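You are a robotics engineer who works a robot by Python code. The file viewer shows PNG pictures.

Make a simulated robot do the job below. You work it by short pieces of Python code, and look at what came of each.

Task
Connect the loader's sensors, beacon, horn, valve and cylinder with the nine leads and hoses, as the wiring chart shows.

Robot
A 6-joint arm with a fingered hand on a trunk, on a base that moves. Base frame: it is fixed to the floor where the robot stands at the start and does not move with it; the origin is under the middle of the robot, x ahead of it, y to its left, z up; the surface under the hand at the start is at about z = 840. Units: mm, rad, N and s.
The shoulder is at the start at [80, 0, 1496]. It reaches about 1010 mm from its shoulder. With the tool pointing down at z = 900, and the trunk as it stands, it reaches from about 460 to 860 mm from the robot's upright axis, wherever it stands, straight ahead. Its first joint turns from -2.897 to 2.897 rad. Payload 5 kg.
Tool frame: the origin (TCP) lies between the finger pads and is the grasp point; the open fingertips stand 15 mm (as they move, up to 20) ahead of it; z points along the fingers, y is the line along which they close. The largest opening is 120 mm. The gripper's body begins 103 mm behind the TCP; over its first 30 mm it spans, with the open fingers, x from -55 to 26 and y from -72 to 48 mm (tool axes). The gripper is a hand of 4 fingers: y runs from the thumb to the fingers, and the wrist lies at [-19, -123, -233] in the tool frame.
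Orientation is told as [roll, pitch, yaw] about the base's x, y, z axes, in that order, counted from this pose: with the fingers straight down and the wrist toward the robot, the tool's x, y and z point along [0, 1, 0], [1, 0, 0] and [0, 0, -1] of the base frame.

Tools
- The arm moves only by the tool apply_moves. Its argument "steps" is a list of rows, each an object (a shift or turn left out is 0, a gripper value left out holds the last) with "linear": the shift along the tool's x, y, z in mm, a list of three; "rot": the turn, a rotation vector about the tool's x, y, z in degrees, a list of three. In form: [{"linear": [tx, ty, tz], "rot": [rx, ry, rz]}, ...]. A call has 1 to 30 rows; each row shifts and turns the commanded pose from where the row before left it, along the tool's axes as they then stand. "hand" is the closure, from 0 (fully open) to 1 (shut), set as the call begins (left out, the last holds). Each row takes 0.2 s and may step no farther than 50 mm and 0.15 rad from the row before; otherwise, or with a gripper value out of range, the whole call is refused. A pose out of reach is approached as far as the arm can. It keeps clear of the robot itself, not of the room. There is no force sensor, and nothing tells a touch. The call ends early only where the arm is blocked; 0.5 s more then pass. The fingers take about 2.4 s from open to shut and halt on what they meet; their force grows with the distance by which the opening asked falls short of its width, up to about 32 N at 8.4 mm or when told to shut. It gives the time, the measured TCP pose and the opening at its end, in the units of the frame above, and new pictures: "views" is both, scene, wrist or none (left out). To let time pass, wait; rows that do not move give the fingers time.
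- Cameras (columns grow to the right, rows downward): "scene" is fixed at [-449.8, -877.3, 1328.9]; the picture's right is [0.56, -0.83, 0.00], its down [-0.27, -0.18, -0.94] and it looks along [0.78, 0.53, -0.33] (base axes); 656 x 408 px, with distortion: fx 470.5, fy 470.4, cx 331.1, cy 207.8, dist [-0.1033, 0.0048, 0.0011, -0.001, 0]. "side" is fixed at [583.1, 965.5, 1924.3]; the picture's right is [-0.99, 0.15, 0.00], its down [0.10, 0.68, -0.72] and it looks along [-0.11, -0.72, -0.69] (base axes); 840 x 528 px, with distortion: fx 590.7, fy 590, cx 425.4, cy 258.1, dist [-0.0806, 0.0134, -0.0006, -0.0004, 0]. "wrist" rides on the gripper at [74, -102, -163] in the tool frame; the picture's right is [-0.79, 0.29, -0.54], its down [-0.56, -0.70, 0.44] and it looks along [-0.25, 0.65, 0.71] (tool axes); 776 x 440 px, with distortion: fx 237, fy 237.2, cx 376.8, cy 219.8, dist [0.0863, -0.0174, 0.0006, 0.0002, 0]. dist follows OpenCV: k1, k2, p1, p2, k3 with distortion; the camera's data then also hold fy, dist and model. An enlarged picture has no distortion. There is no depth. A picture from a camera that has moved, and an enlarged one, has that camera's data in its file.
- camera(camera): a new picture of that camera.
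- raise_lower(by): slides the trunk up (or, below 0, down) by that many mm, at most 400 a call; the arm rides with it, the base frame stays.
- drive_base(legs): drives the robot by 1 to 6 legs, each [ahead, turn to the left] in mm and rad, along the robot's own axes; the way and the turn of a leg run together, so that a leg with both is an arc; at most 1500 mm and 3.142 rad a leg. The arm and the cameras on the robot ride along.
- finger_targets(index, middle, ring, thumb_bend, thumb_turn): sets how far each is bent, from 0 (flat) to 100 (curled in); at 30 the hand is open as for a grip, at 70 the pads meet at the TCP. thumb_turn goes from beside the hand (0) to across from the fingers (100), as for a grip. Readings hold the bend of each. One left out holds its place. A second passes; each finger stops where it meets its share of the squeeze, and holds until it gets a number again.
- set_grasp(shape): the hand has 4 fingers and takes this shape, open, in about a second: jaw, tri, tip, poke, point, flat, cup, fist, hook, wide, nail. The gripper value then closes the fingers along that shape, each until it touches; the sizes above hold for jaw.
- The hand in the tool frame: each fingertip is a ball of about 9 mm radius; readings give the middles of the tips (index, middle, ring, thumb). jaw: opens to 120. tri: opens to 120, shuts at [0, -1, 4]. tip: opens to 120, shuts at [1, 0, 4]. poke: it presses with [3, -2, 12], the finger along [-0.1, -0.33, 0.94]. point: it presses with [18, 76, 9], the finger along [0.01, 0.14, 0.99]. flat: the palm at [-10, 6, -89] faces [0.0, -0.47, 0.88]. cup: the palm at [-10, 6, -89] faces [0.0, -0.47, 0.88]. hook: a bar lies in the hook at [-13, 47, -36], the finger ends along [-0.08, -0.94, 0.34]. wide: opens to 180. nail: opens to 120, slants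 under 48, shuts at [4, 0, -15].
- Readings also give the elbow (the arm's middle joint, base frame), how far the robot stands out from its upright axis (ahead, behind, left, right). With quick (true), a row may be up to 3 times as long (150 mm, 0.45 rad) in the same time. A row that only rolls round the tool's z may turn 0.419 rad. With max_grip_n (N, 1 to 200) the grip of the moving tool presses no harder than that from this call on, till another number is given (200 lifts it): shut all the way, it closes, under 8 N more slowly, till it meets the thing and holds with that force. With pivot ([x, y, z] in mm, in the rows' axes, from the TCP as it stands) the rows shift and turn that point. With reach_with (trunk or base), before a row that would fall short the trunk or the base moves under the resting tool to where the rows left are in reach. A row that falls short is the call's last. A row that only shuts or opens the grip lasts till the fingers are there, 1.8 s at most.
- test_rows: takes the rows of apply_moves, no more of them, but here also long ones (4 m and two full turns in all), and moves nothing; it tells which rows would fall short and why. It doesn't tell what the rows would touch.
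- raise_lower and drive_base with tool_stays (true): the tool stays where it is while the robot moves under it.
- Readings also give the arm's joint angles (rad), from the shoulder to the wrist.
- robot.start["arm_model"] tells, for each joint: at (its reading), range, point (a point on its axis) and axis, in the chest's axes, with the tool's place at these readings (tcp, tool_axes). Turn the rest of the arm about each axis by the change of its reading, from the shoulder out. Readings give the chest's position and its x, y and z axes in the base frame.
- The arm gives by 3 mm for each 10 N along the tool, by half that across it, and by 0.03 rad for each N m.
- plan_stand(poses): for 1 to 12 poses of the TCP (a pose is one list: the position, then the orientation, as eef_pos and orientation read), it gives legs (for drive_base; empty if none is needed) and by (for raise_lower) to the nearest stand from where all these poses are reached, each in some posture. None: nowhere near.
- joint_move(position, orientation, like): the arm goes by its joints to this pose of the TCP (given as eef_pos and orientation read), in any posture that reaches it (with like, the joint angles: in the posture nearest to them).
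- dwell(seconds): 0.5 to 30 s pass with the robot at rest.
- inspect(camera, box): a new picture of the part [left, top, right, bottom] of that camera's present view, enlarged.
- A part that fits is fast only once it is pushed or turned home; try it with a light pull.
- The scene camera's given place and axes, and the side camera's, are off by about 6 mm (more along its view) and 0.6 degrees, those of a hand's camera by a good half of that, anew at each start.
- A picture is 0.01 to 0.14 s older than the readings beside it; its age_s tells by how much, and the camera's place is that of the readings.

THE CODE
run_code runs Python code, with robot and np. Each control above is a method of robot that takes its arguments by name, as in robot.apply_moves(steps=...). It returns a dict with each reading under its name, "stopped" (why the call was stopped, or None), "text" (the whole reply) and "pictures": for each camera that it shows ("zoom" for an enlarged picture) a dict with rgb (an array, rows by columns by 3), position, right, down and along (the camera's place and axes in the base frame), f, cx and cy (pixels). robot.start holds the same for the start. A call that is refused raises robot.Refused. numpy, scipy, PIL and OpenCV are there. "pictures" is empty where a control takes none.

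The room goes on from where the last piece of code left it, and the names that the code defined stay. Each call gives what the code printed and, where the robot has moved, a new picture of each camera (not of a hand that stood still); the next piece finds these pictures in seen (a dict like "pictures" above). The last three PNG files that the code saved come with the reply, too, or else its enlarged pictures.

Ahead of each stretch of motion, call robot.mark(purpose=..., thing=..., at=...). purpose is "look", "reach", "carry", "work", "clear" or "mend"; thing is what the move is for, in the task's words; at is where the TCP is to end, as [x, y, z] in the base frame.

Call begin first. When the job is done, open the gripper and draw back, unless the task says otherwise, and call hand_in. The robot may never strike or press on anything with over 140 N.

Request:
begin()

```text
The code runs in /workdir/runs/start0.
t: 0.0
eef_pos: [494.8, -332.8, 1108.3]
orientation: [0.001, 0.0, 0.0]
opening: 119.7
shape: jaw
bend: [30.0, 30.0, 30.0, 30.0, 97.0]
fingertips: [[7.2, 68.3, 4.6], [-13.8, 69.0, 5.5], [-36.4, 69.6, 0.0], [0.0, -69.4, 2.1]]
joint angles: [0.88, 0.38, 0.0, 1.969, 0.504, -1.862, -0.611]
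elbow: [201.6, -144.4, 1131.7]
trunk travel left (down, up): [-775.0, 65.0]
robot x, y, heading: [0.1, 0.5, 0.001]
stands out: [586.0, 296.0, 338.0, 406.0]
chest position: [-0.6, -0.3, 1496.5]
chest axes: [[1.0, 0.0, -0.0001], [0.0, 1.0, 0.0001], [0.0001, -0.0001, 1.0]]
at 0 s; pictures: scene, wrist, side
```

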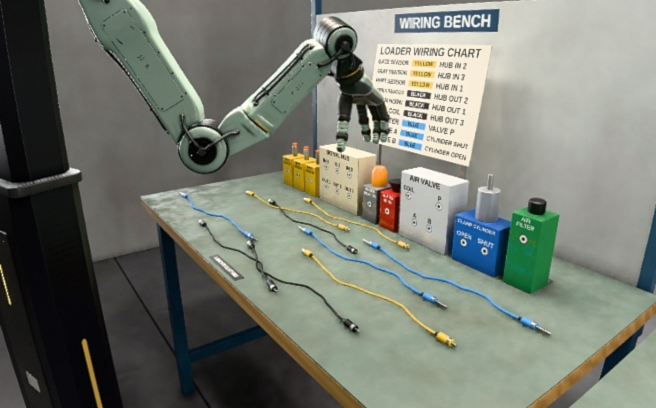

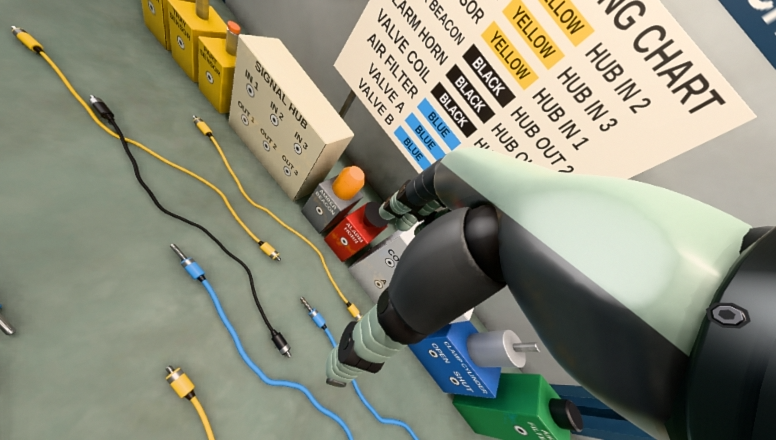

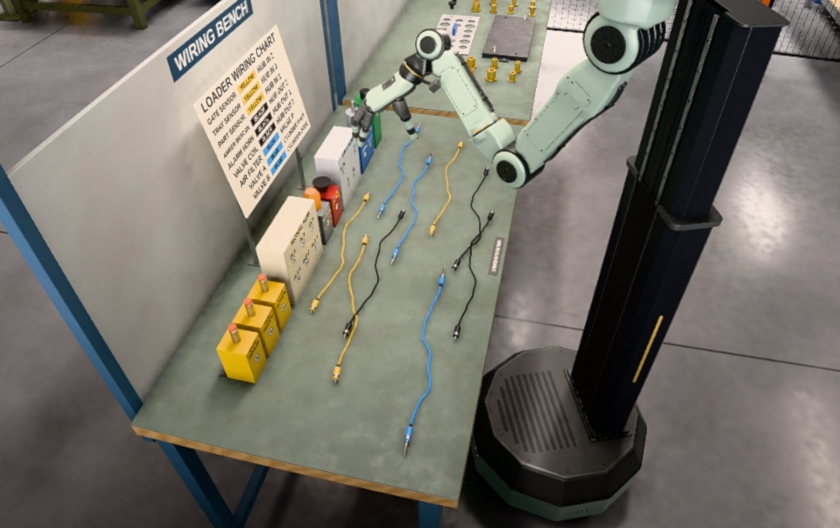

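```python
import numpy as np, cv2, json
from PIL import Image
print(robot.start.keys())
print(robot.start['text'])
print(robot.start['arm_model'])
for k,v in robot.start['pictures'].items():
    print(k,{a:b for a,b in v.items() if a!='rgb'})
def save(p,name):
    Image.fromarray(p['rgb']).save(name)
z1=robot.inspect(camera='scene',box=[360,30,510,180])
print(z1['text'])
print({a:b for a,b in z1['pictures']['zoom'].items() if a!='rgb'}, z1['pictures']['zoom']['rgb'].shape)
z2=robot.inspect(camera='scene',box=[270,125,410,235])
z3=robot.inspect(camera='scene',box=[390,160,570,300])
```

```text
dict_keys(['stopped', 'text', 't', 'eef_pos', 'orientation', 'opening', 'shape', 'bend', 'fingertips', 'joint angles', 'elbow', 'trunk travel left (down, up)', 'robot x, y, heading', 'stands out', 'chest position', 'chest axes', 'pictures', 'arm_model'])
t: 0.0
eef_pos: [494.8, -332.8, 1108.3]
orientation: [0.001, 0.0, 0.0]
opening: 119.7
shape: jaw
bend: [30.0, 30.0, 30.0, 30.0, 97.0]
fingertips: [[7.2, 68.3, 4.6], [-13.8, 69.0, 5.5], [-36.4, 69.6, 0.0], [0.0, -69.4, 2.1]]
joint angles: [0.88, 0.38, 0.0, 1.969, 0.504, -1.862, -0.611]
elbow: [201.6, -144.4, 1131.7]
trunk travel left (down, up): [-775.0, 65.0]
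robot x, y, heading: [0.1, 0.5, 0.001]
stands out: [586.0, 296.0, 338.0, 406.0]
chest position: [-0.6, -0.3, 1496.5]
chest axes: [[1.0, 0.0, -0.0001], [0.0, 1.0, 0.0001], [0.0001, -0.0001, 1.0]]
{'at': [0.87912, 0.38118, 0.0, 1.96803, 0.5044, -1.86244, -0.60999], 'range': [[-2.86234, 2.86234], [-1.15192, 2.16421], [0.0, 0.0], [0.03491, 2.56563], [-2.86234, 2.86234], [-2.00713, 2.00713], [-3.00197, 3.00197]], 'point': [[79.9, 0.2, 105.1], [79.9, 0.2, 0.1], [108.9, -34.8, -113.3], [199.4, -144.2, -363.4], [266.1, -224.8, -314.6], [371.1, -351.5, -152.2], [413.2, -351.5, -208.2]], 'axis': [[0.0001, -0.0001, -1.0], [-0.7702, -0.6378, 0.0], [0.0, 0.0, 0.0], [-0.7702, -0.6378, 0.0], [0.454, -0.5483, 0.7023], [-0.4578, -0.8198, -0.344], [0.6015, -0.0006, -0.7989]], 'slides': [False, False, False, False, False, False, False], 'tcp': [493.9, -332.2, -385.3], 'tool_axes': [[0.0002, 1.0, -0.0007], [1.0, -0.0002, -0.0004], [-0.0004, -0.0007, -1.0]]}
scene {'position': array([-449.8, -877.3, 1328.9]), 'right': array([ 0.5588, -0.8293,  0.    ]), 'down': array([-0.2744, -0.1849, -0.9437]), 'along': array([ 0.7826,  0.5273, -0.3309]), 'f': 470.5, 'cx': 331.1, 'cy': 207.8, 'fy': 470.4, 'dist': array([-0.1033,  0.0048,  0.0011, -0.001 ,  0.    ]), 'model': 'radial', 'age_s': 0.056}
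wrist {'position': array([ 390.2, -258.6, 1272.4]), 'right': array([ 0.289 , -0.7896,  0.5413]), 'down': array([-0.7008, -0.5598, -0.4424]), 'along': array([ 0.6523, -0.2514, -0.715 ]), 'f': 237.0, 'cx': 376.8, 'cy': 219.8, 'fy': 237.2, 'dist': array([ 0.0863, -0.0174,  0.0006,  0.0002,  0.    ]), 'model': 'radial', 'age_s': 0.047}
side {'position': array([ 583.1,  965.5, 1924.3]), 'right': array([-0.989 ,  0.1482,  0.    ]), 'down': array([ 0.1024,  0.6832, -0.723 ]), 'along': array([-0.1071, -0.7151, -0.6908]), 'f': 590.7, 'cx': 425.4, 'cy': 258.1, 'fy': 590.0, 'dist': array([-0.0806,  0.0134, -0.0006, -0.0004,  0.    ]), 'model': 'radial', 'age_s': 0.089}
2.63 times; it has an f, cx and cy of its own
{'position': array([-449.8, -877.3, 1328.9]), 'right': array([ 0.5588, -0.8293,  0.    ]), 'down': array([-0.2744, -0.1849, -0.9437]), 'along': array([ 0.7826,  0.5273, -0.3309]), 'f': 1239.2, 'cx': 46.0, 'cy': 484.8, 'age_s': 0.056} (412, 656, 3)
at 0 s; pictures: 002_zoom.png, 003_zoom.png, 004_zoom.png
```

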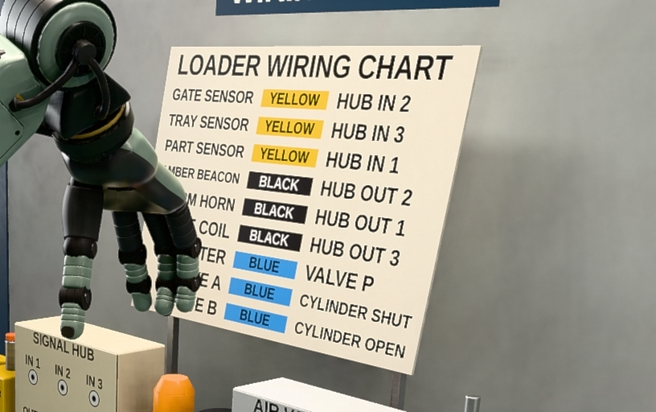

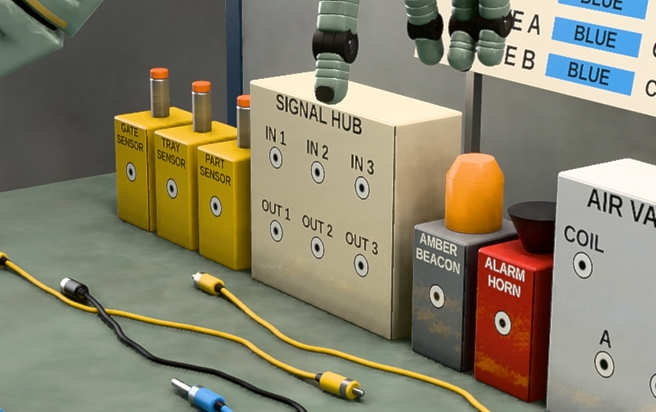

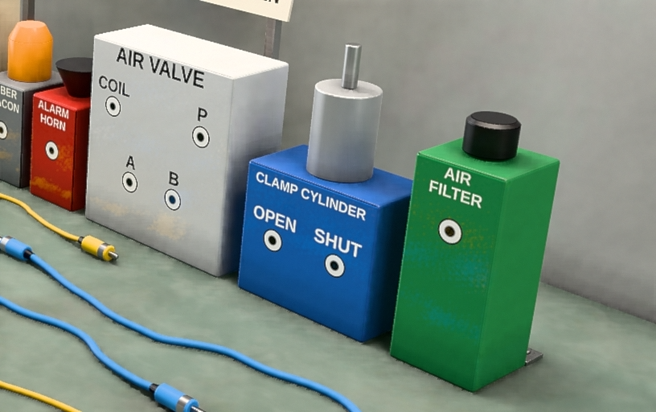

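```python
z4=robot.inspect(camera='side',box=[180,20,320,220])
z5=robot.inspect(camera='side',box=[290,115,520,290])
z6=robot.inspect(camera='side',box=[290,250,520,470])
```

```text
at 0 s; pictures: 005_zoom.png, 006_zoom.png, 007_zoom.png
```

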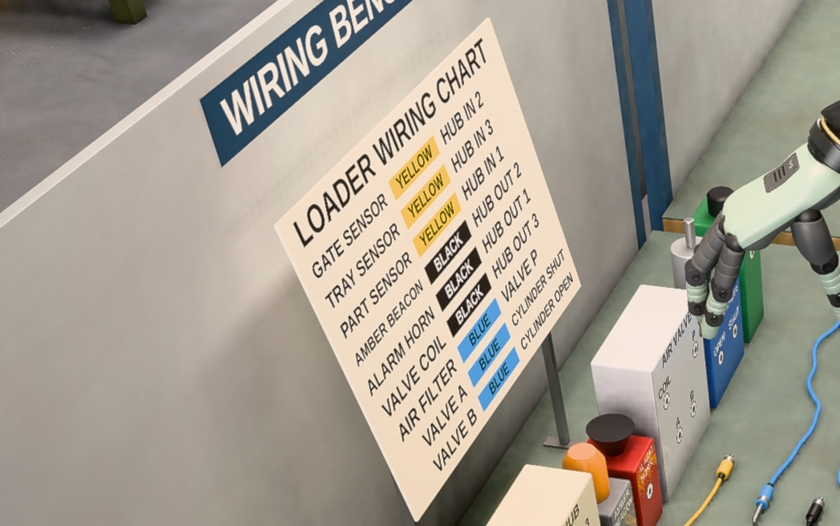

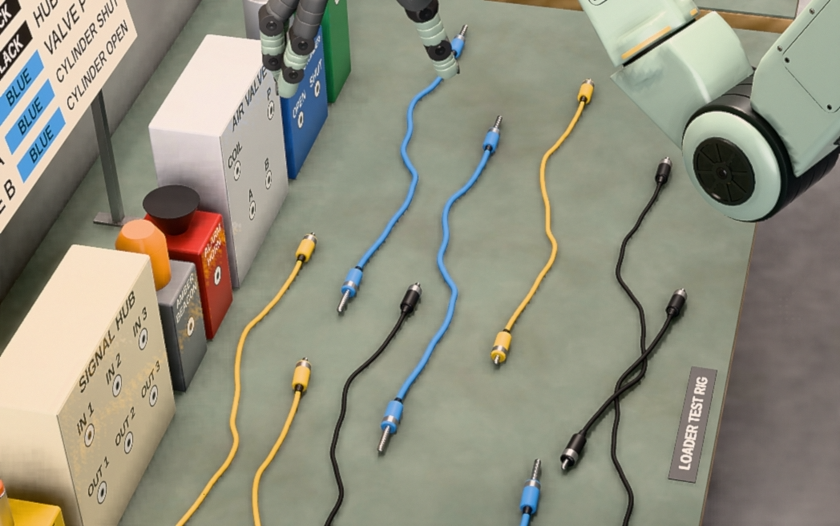

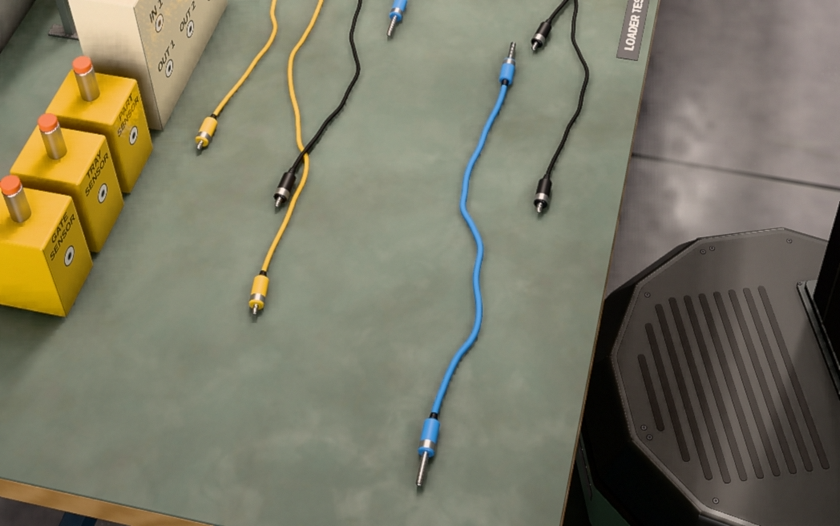

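```python
z7=robot.inspect(camera='scene',box=[400,280,500,350])
z8=robot.inspect(camera='scene',box=[200,240,370,345])
z9=robot.inspect(camera='wrist',box=[140,230,340,400])
```

```text
at 0 s; pictures: 008_zoom.png, 009_zoom.png, 010_zoom.png
```

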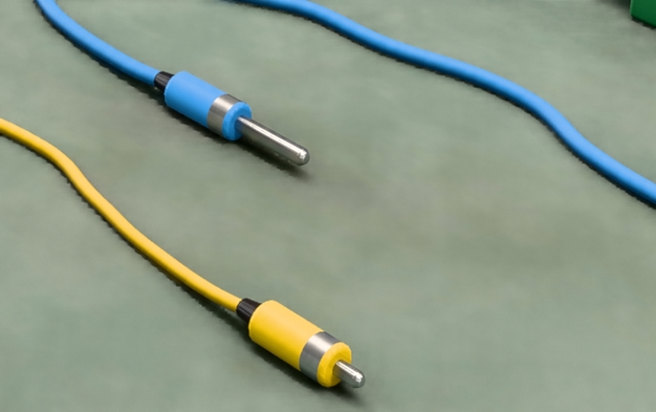

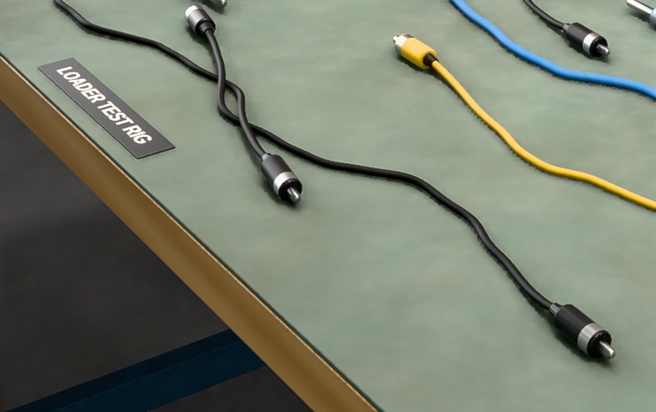

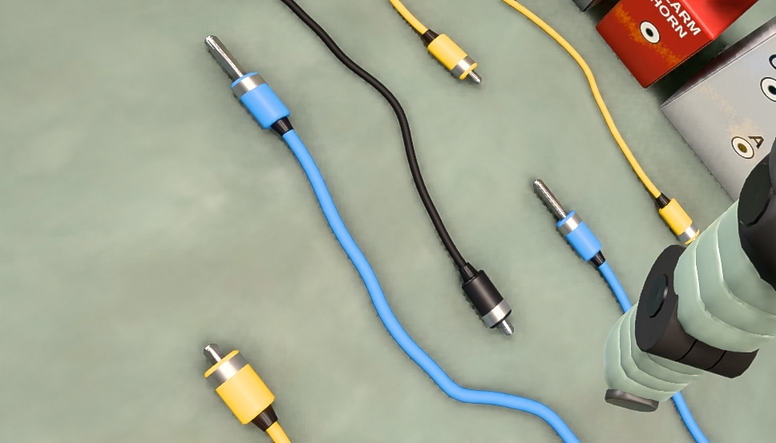

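```python
from scipy.spatial.transform import Rotation as Rot
from scipy.optimize import least_squares
SIZE={'scene':(656,408),'side':(840,528),'wrist':(776,440)}
def zoom(cam,u,v,k=6):
    W,H=SIZE[cam]; w=W/k/2; h=H/k/2
    u=min(max(u,w),W-w); v=min(max(v,h),H-h)
    r=robot.inspect(camera=cam,box=[int(round(u-w)),int(round(v-h)),int(round(u+w)),int(round(v+h))])
    p=r['pictures']['zoom']; p['cam']=cam
    return p
def camR(p): return np.array([p['right'],p['down'],p['along']])
def proj(p,P):
    P=np.atleast_2d(P).astype(float)
    c=(P-p['position'])@camR(p).T
    x=c[:,0]/c[:,2]; y=c[:,1]/c[:,2]
    if 'dist' in p:
        k1,k2,p1,p2,k3=p['dist']; r2=x*x+y*y; f=1+k1*r2+k2*r2**2+k3*r2**3
        x,y=x*f+2*p1*x*y+p2*(r2+2*x*x), y*f+p1*(r2+2*y*y)+2*p2*x*y
    return np.c_[p['f']*x+p['cx'],p.get('fy',p['f'])*y+p['cy']]
def norm_xy(p,u,v):
    if 'dist' in p:
        K=np.array([[p['f'],0,p['cx']],[0,p['fy'],p['cy']],[0,0,1]])
        return cv2.undistortPointsIter(np.array([[[u,v]]],float),K,np.array(p['dist']),None,None,(cv2.TERM_CRITERIA_COUNT,50,0))[0,0]
    return np.array([(u-p['cx'])/p['f'],(v-p['cy'])/p['f']])
def ray(p,u,v):
    x,y=norm_xy(p,u,v)
    d=camR(p).T@np.array([x,y,1.]); return np.array(p['position'],float),d/np.linalg.norm(d)
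def hit(p,u,v,axis=2,val=840):
    o,d=ray(p,u,v); return o+d*(val-o[axis])/d[axis]
def tri(rays):
    A=np.zeros((3,3));b=np.zeros(3)
    for o,d in rays:
        M=np.eye(3)-np.outer(d,d);A+=M;b+=M@o
    P=np.linalg.solve(A,b)
    return P,[np.linalg.norm(np.cross(P-o,d)) for o,d in rays]
Z={}
Z['sc1']=zoom('scene',325,180); Z['sc2']=zoom('scene',415,205); Z['sc3']=zoom('scene',490,235)
for k in ['sc1','sc2','sc3']: save(Z[k],k+'.png')
```

```text
at 0 s; pictures: sc1.png, sc2.png, sc3.png
```

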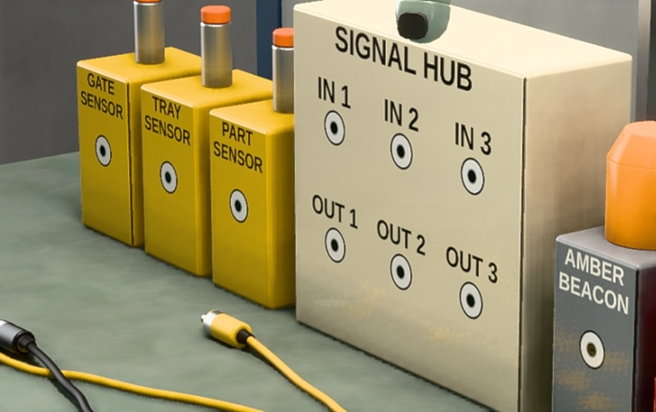

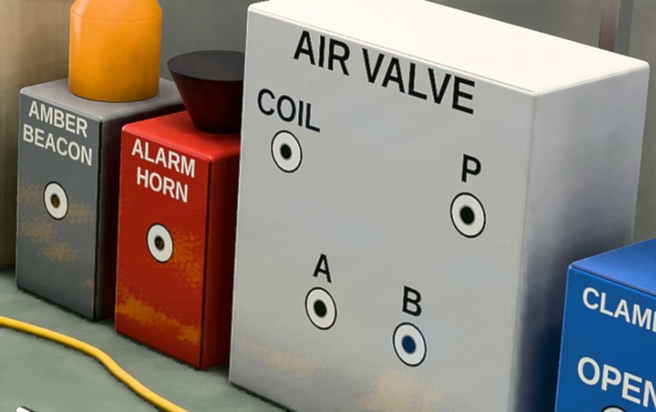

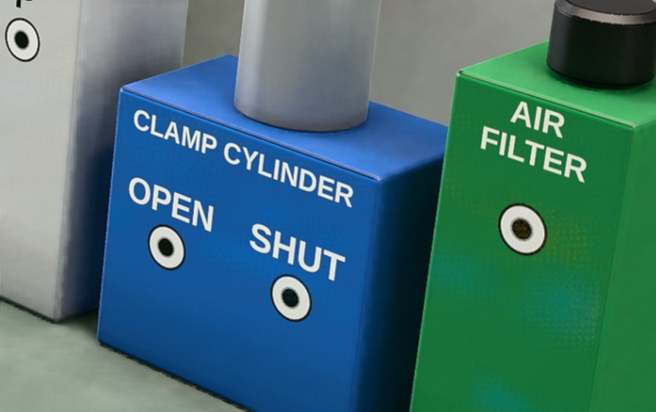

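```python
Z['sd1']=zoom('side',280,325); Z['sd2']=zoom('side',315,245); Z['sd3']=zoom('side',355,160)
for k in ['sd1','sd2','sd3']: save(Z[k],k+'.png')
```

```text
at 0 s; pictures: sd1.png, sd2.png, sd3.png
```

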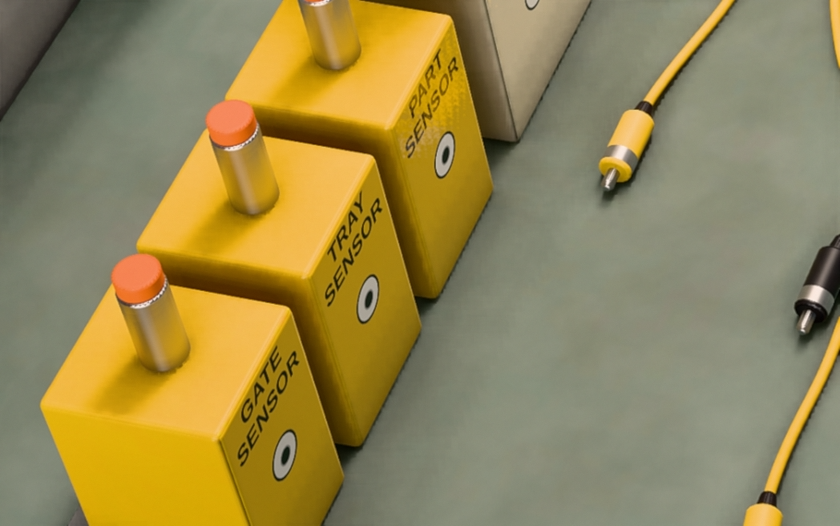

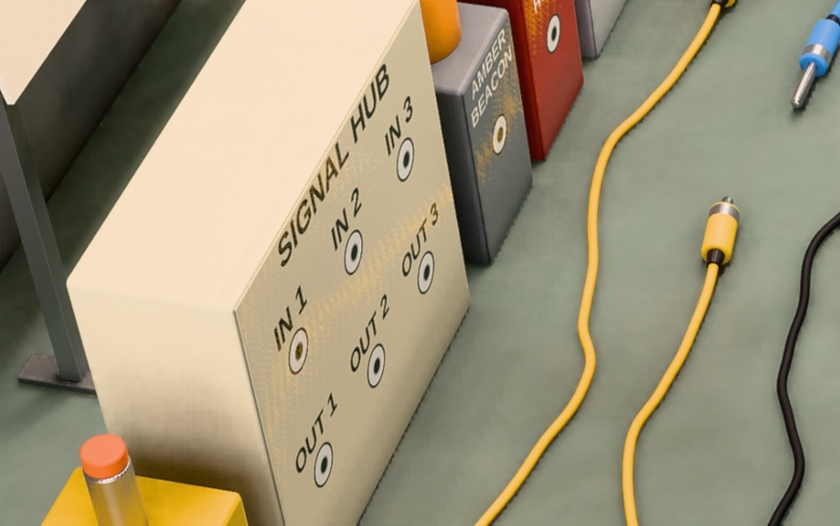

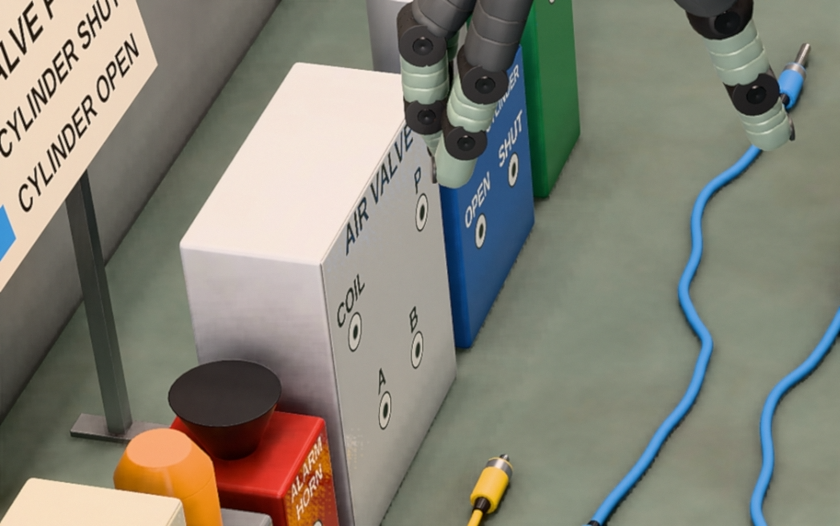

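```python
Z['w1']=zoom('wrist',230,95,3.5); Z['w2']=zoom('wrist',340,220,4); Z['w3']=zoom('wrist',470,380,4)
for k in ['w1','w2','w3']: save(Z[k],k+'.png')
```

```text
at 0 s; pictures: w1.png, w2.png, w3.png
```

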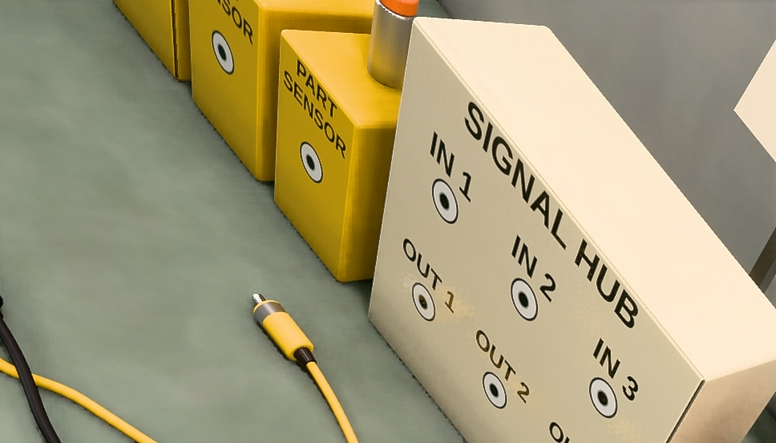

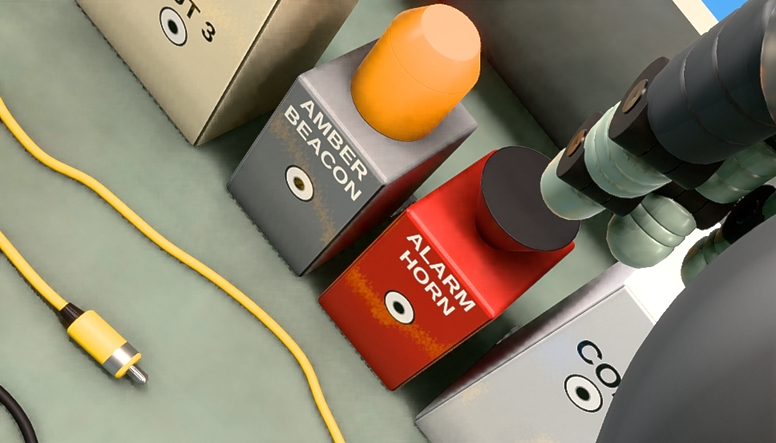

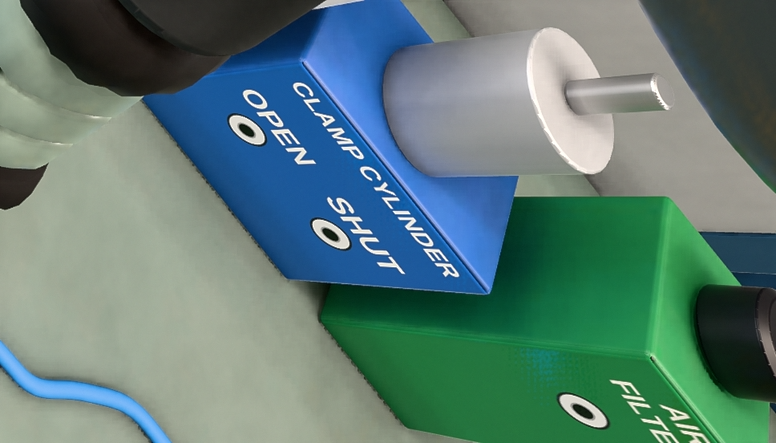

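```python
Z['sd4']=zoom('side',372,125)
def ringfit(p,u,v,R=26,dbg=False):
    # centre of the pale ring round a socket: fit ellipse to the thin dark outline (radial search)
    g=cv2.cvtColor(p['rgb'],cv2.COLOR_RGB2GRAY).astype(np.float32)
    mn=p['rgb'].min(2).astype(np.float32)
    from scipy.ndimage import map_coordinates
    c=np.array([u,v],float)
    for it in range(3):
        pts=[];pin=[]
        for a in np.linspace(0,2*np.pi,48,endpoint=False):
            r=np.arange(0,R*1.6,0.25)
            s=map_coordinates(mn,[c[1]+r*np.sin(a),c[0]+r*np.cos(a)],order=1,mode='nearest')
            lo=s[:8].mean()
            # first peak
            hi=s[:int(R*4)].max(); th=(lo+hi)/2
            i0=np.argmax(s>th)
            j=i0
            while j<len(s)-1 and s[j]>=s[i0:j+1].max()*0.75: j+=1
            if j<len(s)-1:
                pts.append(c+r[j]*np.array([np.cos(a),np.sin(a)])); pin.append(c+r[i0]*np.array([np.cos(a),np.sin(a)]))
        pts=np.array(pts,np.float32)
        for k in range(3):
            e=cv2.fitEllipse(pts); ec=np.array(e[0]); th=np.radians(e[2])
            M=np.array([[np.cos(th),np.sin(th)],[-np.sin(th),np.cos(th)]])
            q=(pts-ec)@M.T/(np.array(e[1])/2); d=np.abs(np.linalg.norm(q,axis=1)-1)
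            pts=pts[d<=max(0.04,np.percentile(d,80))]
        c=ec
    ei=cv2.fitEllipse(np.array(pin,np.float32))
    return (c,e,ei) if dbg else c
obs0={
'sc1':{'gate':(103,150),'tray':(169,177),'part':(238,206),'in1':(334,128),'in2':(401,151),'in3':(472,176),'out1':(335,245),'out2':(401,271),'out3':(470,300),'beacon':(592,349)},
'sc2':{'beacon':(56,201),'horn':(160,243),'coil':(286,151),'P':(467,215),'A':(320,308),'B':(409,344)},
'sc3':{'P':(22,39),'open':(166,247),'shut':(291,298),'filter':(522,229)},
'sd1':{'gate':(285,455),'tray':(368,299),'part':(445,155)},
'sd2':{'in1':(298,351),'in2':(353,252),'in3':(405,159),'out1':(324,465),'out2':(376,366),'out3':(426,272),'beacon':(500,134),'horn':(553,34)},
'sd3':{'coil':(355,331),'P':(422,212),'A':(385,410),'B':(417,350),'open':(481,231),'shut':(513,170)},
'w1':{'tray':(222,52),'part':(311,162),'in1':(445,201),'in2':(524,299),'in3':(603,397),'out1':(423,301),'out2':(495,390)},
'w2':{'out3':(173,26),'beacon':(299,183),'horn':(399,307),'coil':(583,393)},
'w3':{'open':(247,130),'shut':(331,234),'filter':(582,411)}}
OBS=[]
for k,d in obs0.items():
    for n,(u,v) in d.items():
        try:
            c,e,ei=ringfit(Z[k],u,v,dbg=True)
        except Exception as ex:
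            print('fail',k,n); c=np.array([u,v],float); e=ei=None
        print(k,n,np.round(c-[u,v],1),None if e is None else (np.round(e[1],1),np.round(ei[1],1)))
        if np.linalg.norm(c-[u,v])>2.5: c=np.array([u,v],float)
        OBS.append((k,n,c))
names=list(dict.fromkeys(n for _,n,_ in OBS))
for n in names:
    rs=[ray(Z[k],*c) for k,m,c in OBS if m==n]
    P,e=tri(rs); print(n,P.round(1),np.round(e,1))
```

```text
sc1 gate [-0.1  0.3] (array([12.6, 27.5]), array([ 5.7, 11.2]))
sc1 tray [-0.7 -0. ] (array([13.7, 28.5]), array([ 6. , 11.6]))
sc1 part [ 0.2 -0.6] (array([14.7, 29.6]), array([ 6.5, 12.2]))
sc1 in1 [ 0.2 -0.5] (array([17.1, 31.1]), array([ 7.2, 13. ]))
sc1 in2 [-0.  -0.1] (array([18.2, 32.2]), array([ 7.7, 13.4]))
sc1 in3 [ 0.1 -0.2] (array([19.5, 33.3]), array([ 8.2, 13.9]))
sc1 out1 [-0.2 -0.3] (array([16.5, 31.3]), array([ 7.1, 12.7]))
sc1 out2 [-0.4  0.5] (array([17.7, 32.1]), array([ 7.5, 13.1]))
sc1 out3 [0.6 0. ] (array([18.9, 33.2]), array([ 8. , 13.6]))
sc1 beacon [-0.3  0.2] (array([21.3, 35.1]), array([ 9. , 14.4]))
sc2 beacon [-0.6 -0.8] (array([21. , 34.7]), array([ 9. , 14.3]))
sc2 horn [-0.5 -0.4] (array([22.9, 36.2]), array([ 9.7, 14.9]))
sc2 coil [0.1 0.1] (array([26.3, 38.2]), array([11. , 15.9]))
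sc2 P [ 0.5 -0.3] (array([30.1, 41. ]), array([14.4, 19.1]))
sc2 A [ 0.4 -0. ] (array([26.3, 38.7]), array([12.5, 18.1]))
sc2 B [0.1 0.1] (array([28.1, 40.4]), array([13.2, 18.8]))
sc3 P [-0.   0.4] (array([29.3, 39.6]), array([13.8, 18.6]))
sc3 open [ 0.2 -0.1] (array([31.3, 42.1]), array([14.7, 19.7]))
sc3 shut [-0.4 -0.4] (array([33.9, 44.5]), array([16. , 20.6]))
sc3 filter [ 0.1 -0.1] (array([40.2, 48.9]), array([18.7, 22.7]))
sd1 gate [-0.8 -0.2] (array([18.2, 46.6]), array([ 7.7, 19.6]))
sd1 tray [-0.5 -0.4] (array([16.9, 44.4]), array([ 7.2, 18.5]))
sd1 part [-0.7 -0.4] (array([15.7, 42.5]), array([ 6.7, 17.5]))
sd2 in1 [-0.1 -0.5] (array([15.4, 41.5]), array([ 6.8, 17.2]))
sd2 in2 [ 0.  -0.2] (array([14.5, 40.3]), array([ 6.3, 16.8]))
sd2 in3 [-0.1  0.1] (array([13.6, 39.2]), array([ 6. , 16.3]))
sd2 out1 [-1.  -0.8] (array([14.7, 40.5]), array([ 6.1, 16.8]))
sd2 out2 [-0.2 -0.8] (array([13.9, 39.3]), array([ 5.8, 16.1]))
sd2 out3 [-0.5  0.1] (array([12.9, 38.4]), array([ 5.7, 15.5]))
sd2 beacon [-0.9  0.1] (array([12.1, 36.6]), array([ 5.4, 15. ]))
sd2 horn [-0.  -0.9] (array([11.1, 35.4]), array([ 4.9, 14.4]))
sd3 coil [-0.5  0.4] (array([10.8, 35. ]), array([ 4.8, 14.1]))
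sd3 P [-0.6 -0.4] (array([10.1, 34. ]), array([ 4.8, 15.6]))
sd3 A [-0.5 -0.2] (array([10.2, 33.7]), array([ 4.9, 15.6]))
sd3 B [17.4 -2.5] (array([ 39.6, 118.1]), array([ 60.7, 666.3]))
sd3 open [-0.7 -0.5] (array([ 9.2, 31.7]), array([ 4.4, 14.4]))
sd3 shut [-0.1 -0.8] (array([ 8.7, 31.1]), array([ 4.2, 13.9]))
w1 tray [ 0.5 -0. ] (array([13.7, 40.3]), array([ 6. , 17.2]))
w1 part [-0.1 -0.1] (array([14.6, 38.5]), array([ 6.4, 16.4]))
w1 in1 [-0.4 -0.2] (array([19. , 41.2]), array([ 8.2, 17.5]))
w1 in2 [-0.2  0.1] (array([19.9, 39.6]), array([ 8.5, 16.8]))
w1 in3 [-0.1  0.3] (array([21. , 37.9]), array([ 8.9, 15.9]))
w1 out1 [0.2 0.5] (array([15.9, 36.2]), array([ 6.8, 15.5]))
w1 out2 [-0.8 -0.3] (array([16.7, 34.6]), array([ 7. , 14.6]))
w2 out3 [-0.2 -0.1] (array([19.4, 37.5]), array([ 8.2, 15.6]))
w2 beacon [0.2 0. ] (array([20.5, 35.9]), array([ 8.6, 15.2]))
w2 horn [-0.1 -0. ] (array([20.7, 35.6]), array([ 8.5, 15. ]))
w2 coil [-0.  -0.1] (array([25.2, 40. ]), array([10.6, 17.1]))
w3 open [-0.4 -0.6] (array([19.4, 41. ]), array([ 9.2, 19.7]))
w3 shut [-0.6 -0.3] (array([18.7, 42.8]), array([ 8.9, 20.6]))
w3 filter [ 0.7 -0.6] (array([20.4, 53.1]), array([ 9.7, 24.9]))
gate [823.5 164.6 900.2] [6.4 6.4]
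tray [800.8  89.2 897.9] [11.6  1.9 10. ]
part [773.7  19.4 898.1] [10.9  1.7  9.6]
in1 [739.3 -69.1 963. ] [10.1  1.6  9. ]
in2 [ 717.4 -125.   963.2] [9.6 1.7 8.6]
in3 [ 695.6 -180.7  963.5] [8.9 2.  8.2]
out1 [739.1 -69.3 898.4] [10.   1.5  8.9]
out2 [ 717.2 -125.1  898.6] [9.5 1.6 8.5]
out3 [ 695.6 -180.7  898.9] [8.9 1.7 8.2]
beacon [ 659.7 -267.1  899.6] [5.7 5.5 3.2 9.6]
horn [ 633.7 -338.4  900.1] [6.9 2.3 6.9]
coil [ 605.5 -410.1  965.1] [5.8 2.8 6.1]
P [ 569.2 -502.1  963.7] [1.5 1.5 3. ]
A [ 597.2 -430.   899.6] [2.5 2.5]
B [ 578.6 -478.3  899.5] [2.1 2.1]
open [ 538.5 -582.4  901.3] [3.9 2.2 4.6]
shut [ 517.  -637.7  901.5] [3.4 2.1 4.1]
filter [ 482.8 -720.2  962. ] [2.5 2.5]
at 0 s; pictures: 020_zoom.png
```

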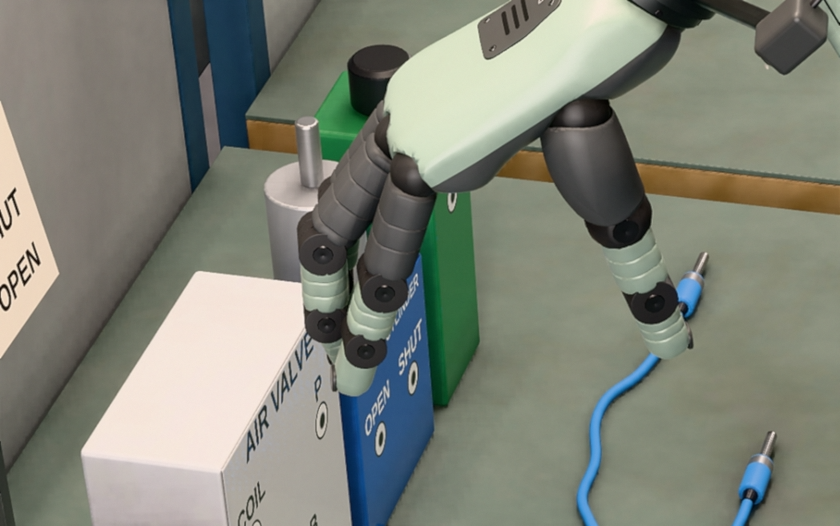

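```python
c=ringfit(Z['sd3'],416.5,349.5,R=19); print(c)
OBS=[(k,n,(c if (k,n)==('sd3','B') and np.linalg.norm(c-[416.5,349.5])<2 else cc)) for k,n,cc in OBS]
def corr(p,x):
    q=dict(p); R=Rot.from_rotvec(x[3:6]).as_matrix()
    q['position']=p['position']+x[:3]
    for a in ['right','down','along']: q[a]=R@p[a]
    return q
cams=['scene','side','wrist']
P0={n:tri([ray(Z[k],*c) for k,m,c in OBS if m==n])[0] for n in names}
hi=['in1','in2','in3','coil','P','filter']
def res(x):
    r=[]
    P=x[18:].reshape(-1,3)
    for k,n,c in OBS:
        i=cams.index(Z[k]['cam'])
        r+=list((proj(corr(Z[k],x[6*i:6*i+6]),P[names.index(n)])[0]-c)/0.4)
    for i,s in enumerate([1,1,0.55]):
        r+=list(x[6*i:6*i+3]/(4*s))+list(x[6*i+3:6*i+6]/(np.radians(0.4)*s))
    # same heights in a row, vertical stacking
    lo=[names.index(n) for n in names if n not in hi]; h=[names.index(n) for n in hi]
    r+=list((P[lo,2]-P[lo,2].mean())/0.3)+list((P[h,2]-P[h,2].mean())/0.3)
    for a in '123': r+=list((P[names.index('in'+a),:2]-P[names.index('out'+a),:2])/0.1)
    return np.array(r)
x0=np.r_[np.zeros(18),np.array([P0[n] for n in names]).ravel()]
s=least_squares(res,x0,x_scale=np.r_[[1,1,1,.001,.001,.001]*3,np.ones(54)])
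print(s.cost,np.abs(s.fun[:2*len(OBS)]).max()*.4)
CX={c:s.x[6*i:6*i+6] for i,c in enumerate(cams)}
for c in cams: print(c,CX[c][:3].round(1),np.degrees(CX[c][3:]).round(2))
SOCK={n:s.x[18+3*i:21+3*i] for i,n in enumerate(names)}
A=np.array([SOCK[n][:2] for n in names]); u,_,vt=np.linalg.svd(A-A.mean(0)); L=vt[0]*np.sign(vt[0][1])
ang=np.arctan2(-L[0],L[1]); print('angle',np.degrees(ang))
F=np.array([np.cos(ang),np.sin(ang),0]); L=np.array([-np.sin(ang),np.cos(ang),0]); U=np.array([0,0,1.])
for n in names: print(n,SOCK[n].round(1),round(SOCK[n]@F,1),round(SOCK[n]@L,1))
def topview(p,z=843,fr=(200,800),lr=(-600,800),s=1.0):
    l=np.arange(lr[1],lr[0],-1/s); f=np.arange(fr[1],fr[0],-1/s)
    ll,ff=np.meshgrid(l,f); P=ff[...,None]*F+ll[...,None]*L+z*U
    uv=proj(p,P.reshape(-1,3)).reshape(*ll.shape,2).astype(np.float32)
    return cv2.remap(p['rgb'],uv[...,0],uv[...,1],cv2.INTER_CUBIC)
pp=robot.start['pictures']
im=topview(corr(pp['side'],CX['side']))
for l in range(-600,801,100):
    cv2.line(im,(800-l,0),(800-l,600),(255,255,255),1); cv2.putText(im,str(l),(800-l+2,12),0,0.4,(255,0,0))
for f in range(200,801,100):
    cv2.line(im,(0,800-f),(1400,800-f),(255,255,255),1); cv2.putText(im,str(f),(2,800-f-2),0,0.4,(255,0,0))
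Image.fromarray(im).save('top.png')
```

```text
[416.66101074 349.56985474]
79.0020680611524 1.4264960264638944
scene [-0.4 -0.7  1.6] [ 0.04  0.02 -0.72]
side [ 0.4 -0.6 -3.1] [-0.22 -0.21 -0.05]
wrist [-0.   0.4  0.5] [-0.16 -0.05  0.24]
angle -21.300158115526198
gate [832.3 151.9 898.6] 720.3 443.8
tray [805.3  82.1 898.5] 720.5 369.0
part [778.2  12.5 898.6] 720.5 294.4
in1 [743.9 -75.7 963.2] 720.5 199.7
in2 [ 722.2 -131.4  963.2] 720.6 139.9
in3 [ 700.6 -187.   963.2] 720.7 80.2
out1 [743.8 -75.7 898.7] 720.5 199.7
out2 [ 722.1 -131.5  898.7] 720.6 139.8
out3 [ 700.6 -187.   898.8] 720.6 80.2
beacon [ 666.1 -275.6  898.9] 720.7 -14.8
horn [ 638.9 -345.4  899. ] 720.7 -89.7
coil [ 610.8 -417.9  963.5] 720.9 -167.4
P [ 573.1 -514.3  963.8] 720.8 -271.0
A [ 601.4 -441.9  899.1] 720.8 -193.3
B [ 582.6 -490.2  899.1] 720.9 -245.1
open [ 542.8 -591.5  899.4] 720.6 -353.9
shut [ 520.9 -647.1  899.6] 720.4 -413.7
filter [ 487.9 -730.3  960.2] 719.8 -503.2
at 0 s; pictures: top.png
```

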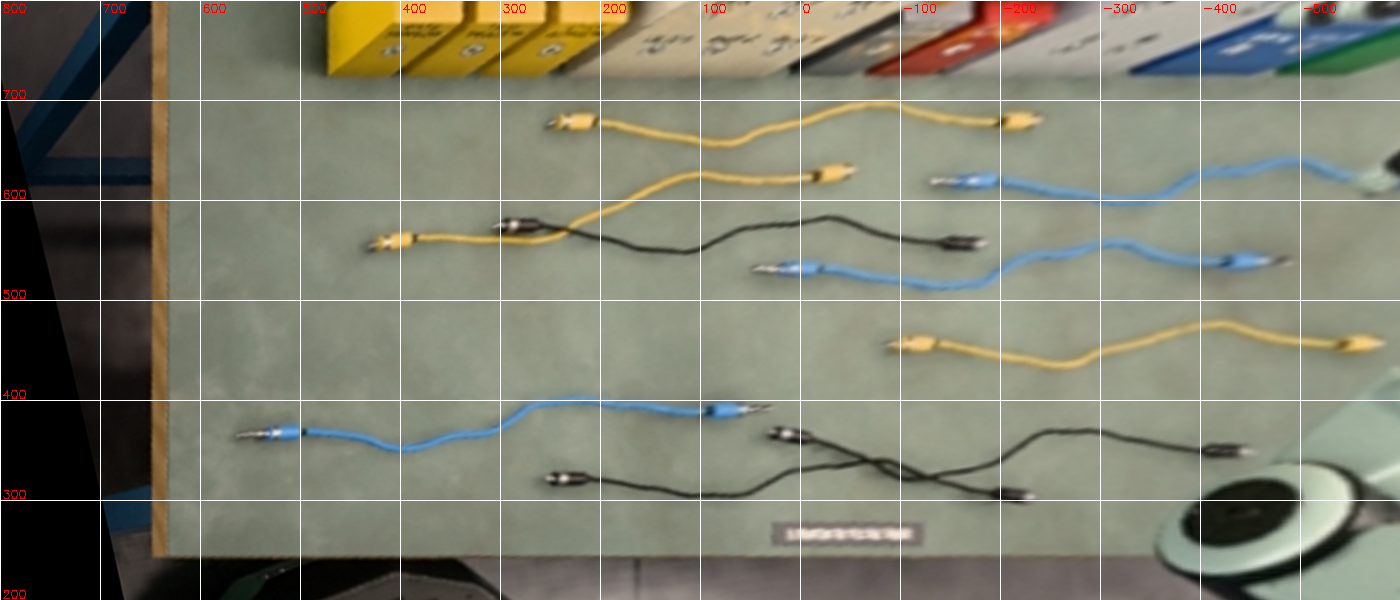

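```python
hi=['in1','in2','in3','coil','P']
def res(x):
    r=[]
    P=x[18:].reshape(-1,3)
    for k,n,c in OBS:
        i=cams.index(Z[k]['cam'])
        r+=list((proj(corr(Z[k],x[6*i:6*i+6]),P[names.index(n)])[0]-c)/0.4)
    for i,s in enumerate([1,1,0.55]):
        r+=list(x[6*i:6*i+3]/(4*s))+list(x[6*i+3:6*i+6]/(np.radians(0.4)*s))
    lo=[names.index(n) for n in names if n not in hi+['filter']]; h=[names.index(n) for n in hi]
    r+=list((P[lo,2]-P[lo,2].mean())/0.1)+list((P[h,2]-P[h,2].mean())/0.1)
    for a in '123': r+=list((P[names.index('in'+a),:2]-P[names.index('out'+a),:2])/0.1)
    return np.array(r)
s=least_squares(res,s.x,x_scale=np.r_[[1,1,1,.001,.001,.001]*3,np.ones(54)])
print(s.cost,np.abs(s.fun[:2*len(OBS)]).max()*.4)
CX={c:s.x[6*i:6*i+6] for i,c in enumerate(cams)}
for c in cams: print(c,CX[c][:3].round(1),np.degrees(CX[c][3:]).round(2))
SOCK={n:s.x[18+3*i:21+3*i] for i,n in enumerate(names)}
A=np.array([SOCK[n][:2] for n in names]); u,_,vt=np.linalg.svd(A-A.mean(0)); L=vt[0]*np.sign(vt[0][1])
ang=np.arctan2(-L[0],L[1]); print('angle',np.degrees(ang))
F=np.array([np.cos(ang),np.sin(ang),0]); L=np.array([-np.sin(ang),np.cos(ang),0])
BM=np.array([F,L,U])
def b2w(p): return np.asarray(p,float)@BM
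def w2b(p): return np.asarray(p,float)@BM.T
for n in names: print(n,w2b(SOCK[n]).round(1))
def C(p):
    return corr(p,CX[p['cam']])
for k in pp: pp[k]['cam']=k
def zat(cam,P,k=6,ref=None):
    ref=ref or pp[cam]
    u,v=proj(C(ref),P)[0]
    return zoom(cam,u,v,k)
a=zat('scene',b2w([335,-90,843])); save(a,'a.png')
b=zat('side',b2w([335,-90,843])); save(b,'b.png')
c=zat('side',b2w([570,290,843])); save(c,'c.png')
```

```text
5.768866555122819 0.2177174812546241
scene [-1.9  1.2  0.9] [ 0.1   0.04 -0.82]
side [-1.7 -1.1  1.2] [-0.05 -0.29 -0.01]
wrist [ 1.1 -0.  -0.6] [-0.01 -0.    0.26]
angle -21.30768349526494
gate [720.7 444.6 898. ]
tray [720.7 369.9 898. ]
part [720.8 295.2 898. ]
in1 [720.7 200.3 962.7]
in2 [720.7 140.5 962.7]
in3 [720.7  80.9 962.7]
out1 [720.7 200.3 898. ]
out2 [720.7 140.5 898. ]
out3 [720.7  80.9 898. ]
beacon [720.8 -13.9 898. ]
horn [720.8 -88.7 898. ]
coil [ 720.8 -166.5  962.7]
P [ 720.8 -270.1  962.7]
A [ 720.9 -192.3  898. ]
B [ 720.9 -244.   898. ]
open [ 720.7 -352.6  898. ]
shut [ 720.7 -412.4  898. ]
filter [ 720.5 -502.   957.8]
at 0 s; pictures: a.png, b.png, c.png
```

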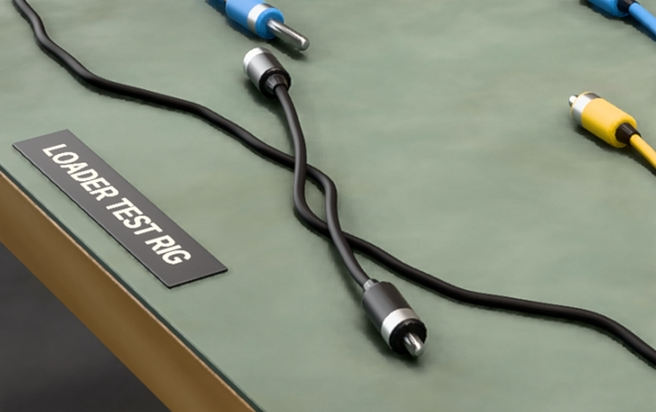

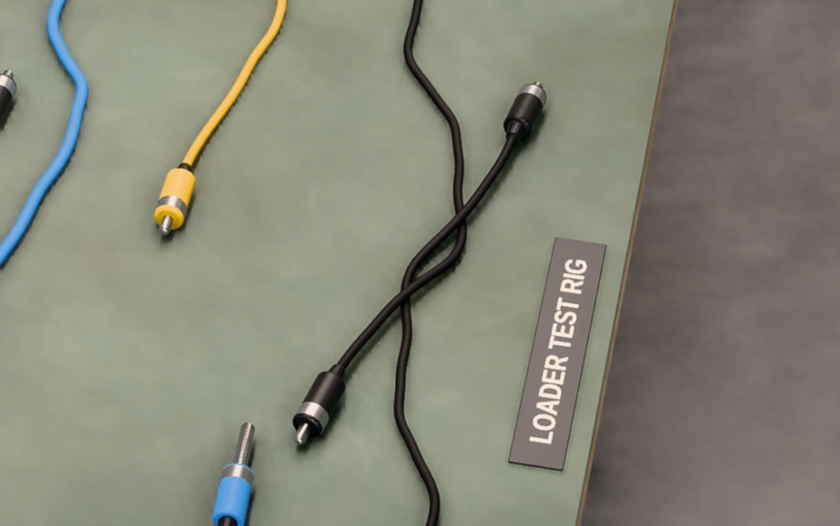

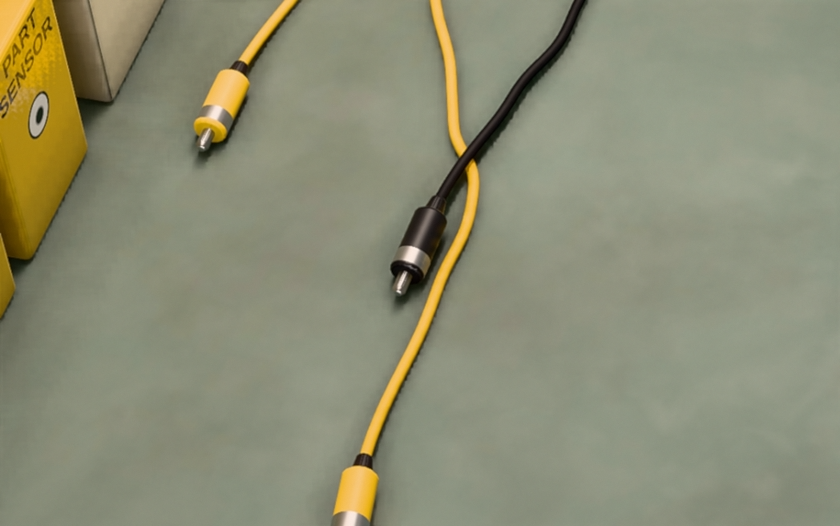

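```python
from scipy.ndimage import map_coordinates, gaussian_filter
DIM={'y':dict(R=8.,Lb=26.,b1=2.,b2=8.,rp=3.,Lp=12.),'b':dict(R=8.,Lb=26.,b1=2.,b2=8.,rp=3.5,Lp=27.)}
DIM['k']=DIM['y']
def unit(v): v=np.asarray(v,float); return v/np.linalg.norm(v)
def plug_samples(cam,S,a,D,parts=('body','pin','tip','band','rear','front')):
    """S shoulder centre, a axis (toward pin). returns 3D contour points, 3D offsets giving the edge normal, tags"""
    o=np.array(cam['position']); v=unit(S-o)
    e1=unit(np.cross(a,v)); e2=np.cross(e1,a)   # e2 roughly along view
    dperp=abs((S-o)@e2)
    pts=[];nr=[];tg=[]
    def side(r,ss,t):
        k=r/dperp
        for sg in (1,-1):
            n=sg*e1*np.sqrt(1-k*k)-e2*k
            for s in ss: pts.append(S+a*s+n*r); nr.append(n); tg.append(t)
    def arc(r,s,angs,t):
        for th in angs:
            n=e1*np.sin(th)-e2*np.cos(th)
            P=S+a*s+n*r; T=e1*np.cos(th)+e2*np.sin(th)
            pts.append(P); nr.append(unit(np.cross(T,P-o))); tg.append(t)
    front=(a@v)<0
    if 'body' in parts: side(D['R'],np.linspace(-D['Lb']+2,-1.5,12),'body')
    tn=abs(a@v)/np.sqrt(1-(a@v)**2)
    if 'pin' in parts:
        s0=1.0 if front else 1.0+D['R']*tn
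        side(D['rp'],np.linspace(min(s0,D['Lp']-D['rp']),D['Lp']-D['rp']*0.8,int(D['Lp']/2)),'pin')
    if 'tip' in parts:
        c=S+a*(D['Lp']-D['rp']); w=unit(a-v*(a@v))
        for th in np.radians([-50,-30,-10,10,30,50]):
            n=w*np.cos(th)+e1*np.sin(th); pts.append(c+n*D['rp']); nr.append(n); tg.append('tip')
    A=np.radians(np.linspace(-60,60,7))
    if 'band' in parts: arc(D['R'],-D['b2'],A,'b2'); arc(D['R'],-D['b1'],A,'b1')
    if 'rear' in parts:
        if front: arc(D['R'],-D['Lb'],A,'rear')
        else: arc(D['R'],-D['Lb'],np.pi+np.radians([-70,-55,55,70]),'rear')
    if 'front' in parts:
        if front: arc(D['R'],0,np.pi+np.radians([-70,-55,55,70]),'front')
        else: arc(D['R'],0,A,'front')
    return np.array(pts),np.array(nr),tg
def lab_of(p):
    if 'lab' not in p:
        im=cv2.cvtColor(p['rgb'],cv2.COLOR_RGB2LAB).astype(np.float32); im[...,1:]*=1.6
        p['lab']=gaussian_filter(im,(0.7,0.7,0))
    return p['lab']
def find_edges(p,uv,n2,rng):
    im=lab_of(p); t=np.arange(-rng-1.5,rng+1.51,0.25)
    T=np.c_[-n2[:,1],n2[:,0]]
    S=0
    for w in (-1.2,0,1.2):
        xy=uv[:,None]+n2[:,None]*t[None,:,None]+T[:,None]*w
        S=S+np.stack([map_coordinates(im[...,c],[xy[...,1],xy[...,0]],order=1,mode='nearest') for c in range(3)],-1)/3
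    g=np.linalg.norm(S[:,6:]-S[:,:-6],axis=2); tt=t[3:-3]
    gw=g*np.exp(-0.5*(tt/(rng*0.9))**2)
    j=gw.argmax(1); off=tt[j]; st=g[np.arange(len(j)),j]
    H,W=im.shape[:2]
    ok=(st>10)&(np.abs(off)<rng)&(uv[:,0]>2)&(uv[:,0]<W-3)&(uv[:,1]>2)&(uv[:,1]<H-3)
    return off,ok
def n2d(p,P,N):
    uv=proj(p,P); d=proj(p,P+N*0.2)-uv
    return uv,d/np.linalg.norm(d,axis=1)[:,None]
def ax_from(yaw,pit): return np.array([np.cos(pit)*np.cos(yaw),np.cos(pit)*np.sin(yaw),np.sin(pit)])
def fit_plug(pics,S,a,D,free=(),prior=None,rngs=(7,5,4,3,2,2),mask=None,parts=None,verbose=False):
    D=dict(D); x=np.r_[S,np.arctan2(a[1],a[0]),np.arcsin(a[2]),[D[k] for k in free]]
    kw={} if parts is None else dict(parts=parts)
    def un(x):
        d=dict(D); d.update(dict(zip(free,x[5:]))); return x[:3],ax_from(x[3],x[4]),d
    for rng in rngs:
        tgt=[]
        S,a,d=un(x)
        for p in pics:
            P,N,tg=plug_samples(p,S,a,d,**kw); uv,n2=n2d(p,P,N)
            sc=max(1,p['f']/np.linalg.norm(S-p['position'])/3.0)
            off,ok=find_edges(p,uv,n2,rng*sc)
            if mask is not None: ok&=mask(p,P)
            tgt.append((uv+n2*off[:,None],n2,ok,len(P),sc))
        def r(x):
            S,a,d=un(x); out=[]
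            for p,(q,n2,ok,n,sc) in zip(pics,tgt):
                P,N,tg=plug_samples(p,S,a,d,**kw)
                if len(P)!=n: out.append(np.ones(ok.sum())*5); continue
                out.append((((proj(p,P)-q)*n2).sum(1))[ok]/(0.7*sc**0.5))
            out=np.concatenate(out)
            out=np.sign(out)*np.sqrt(2*np.log1p(out**2/2))
            return np.r_[out,prior(S,a) if prior else []]
        s=least_squares(r,x,x_scale=np.r_[1,1,1,.03,.03,np.ones(len(free))]); x=s.x
    S,a,d=un(x)
    J=s.jac; cov=np.linalg.pinv(J.T@J)
    return S,a,d,dict(rms=np.sqrt(np.mean(s.fun**2)),n=[int(t[2].sum()) for t in tgt],sd=np.sqrt(np.diag(cov)))
def crop_overlay(p,S,a,D,half=32,out=330,extra=None,draw=True):
    c=proj(p,S+a*(D['Lp']-D['Lb'])/2)[0]; sc=p['f']/((S-p['position'])@p['along'])
    k=out/(2*half*sc); M=np.array([[k,0,out/2-k*c[0]],[0,k,out/2-k*c[1]]])
    im=cv2.warpAffine(p['rgb'],M,(out,out),flags=cv2.INTER_CUBIC)
    if draw:
        P,N,tg=plug_samples(p,S,a,D)
        for q in proj(p,P)@M[:,:2].T+M[:,2]: cv2.circle(im,(int(q[0]*16),int(q[1]*16)),18,(255,0,0),-1,cv2.LINE_AA,4)
    if extra is not None:
        for q in proj(p,extra)@M[:,:2].T+M[:,2]: cv2.circle(im,(int(q[0]*16),int(q[1]*16)),18,(255,0,255),-1,cv2.LINE_AA,4)
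    return im
TZ=838.
PL0={'Y1L':(678,238,1),'Y1R':(680,-229,-1),'Y2L':(557,417,1),'Y2R':(630,-44,-1),'Y3L':(456,-104,1),'Y3R':(457,-570,-1),
'K1L':(575,292,1),'K1R':(557,-173,-1),'K2L':(322,240,1),'K2R':(304,-220,-1),'K3L':(367,18,1),'K3R':(349,-438,-1),
'B1L':(367,530,1),'B1R':(391,60,-1),'B2L':(532,15,1),'B2R':(540,-456,-1),'B3L':(619,-165,1),'B3R':(622,-635,-1)}
PZ={}
for n,(f,l,sg) in PL0.items():
    P=b2w([f,l,TZ+8]); PZ[n]=[C(zat(c,P)) for c in ('side','scene')]
ims=[]
for n in ['Y3R','Y3L','B2R','B2L']:
    f,l,sg=PL0[n]; 
    ims.append(np.vstack([crop_overlay(p,b2w([f,l,TZ+8]),L*sg,DIM[n[0].lower()],half=40) for p in PZ[n]]))
Image.fromarray(np.hstack(ims)).save('a.png')
```

```text
at 0 s; pictures: a.png
```

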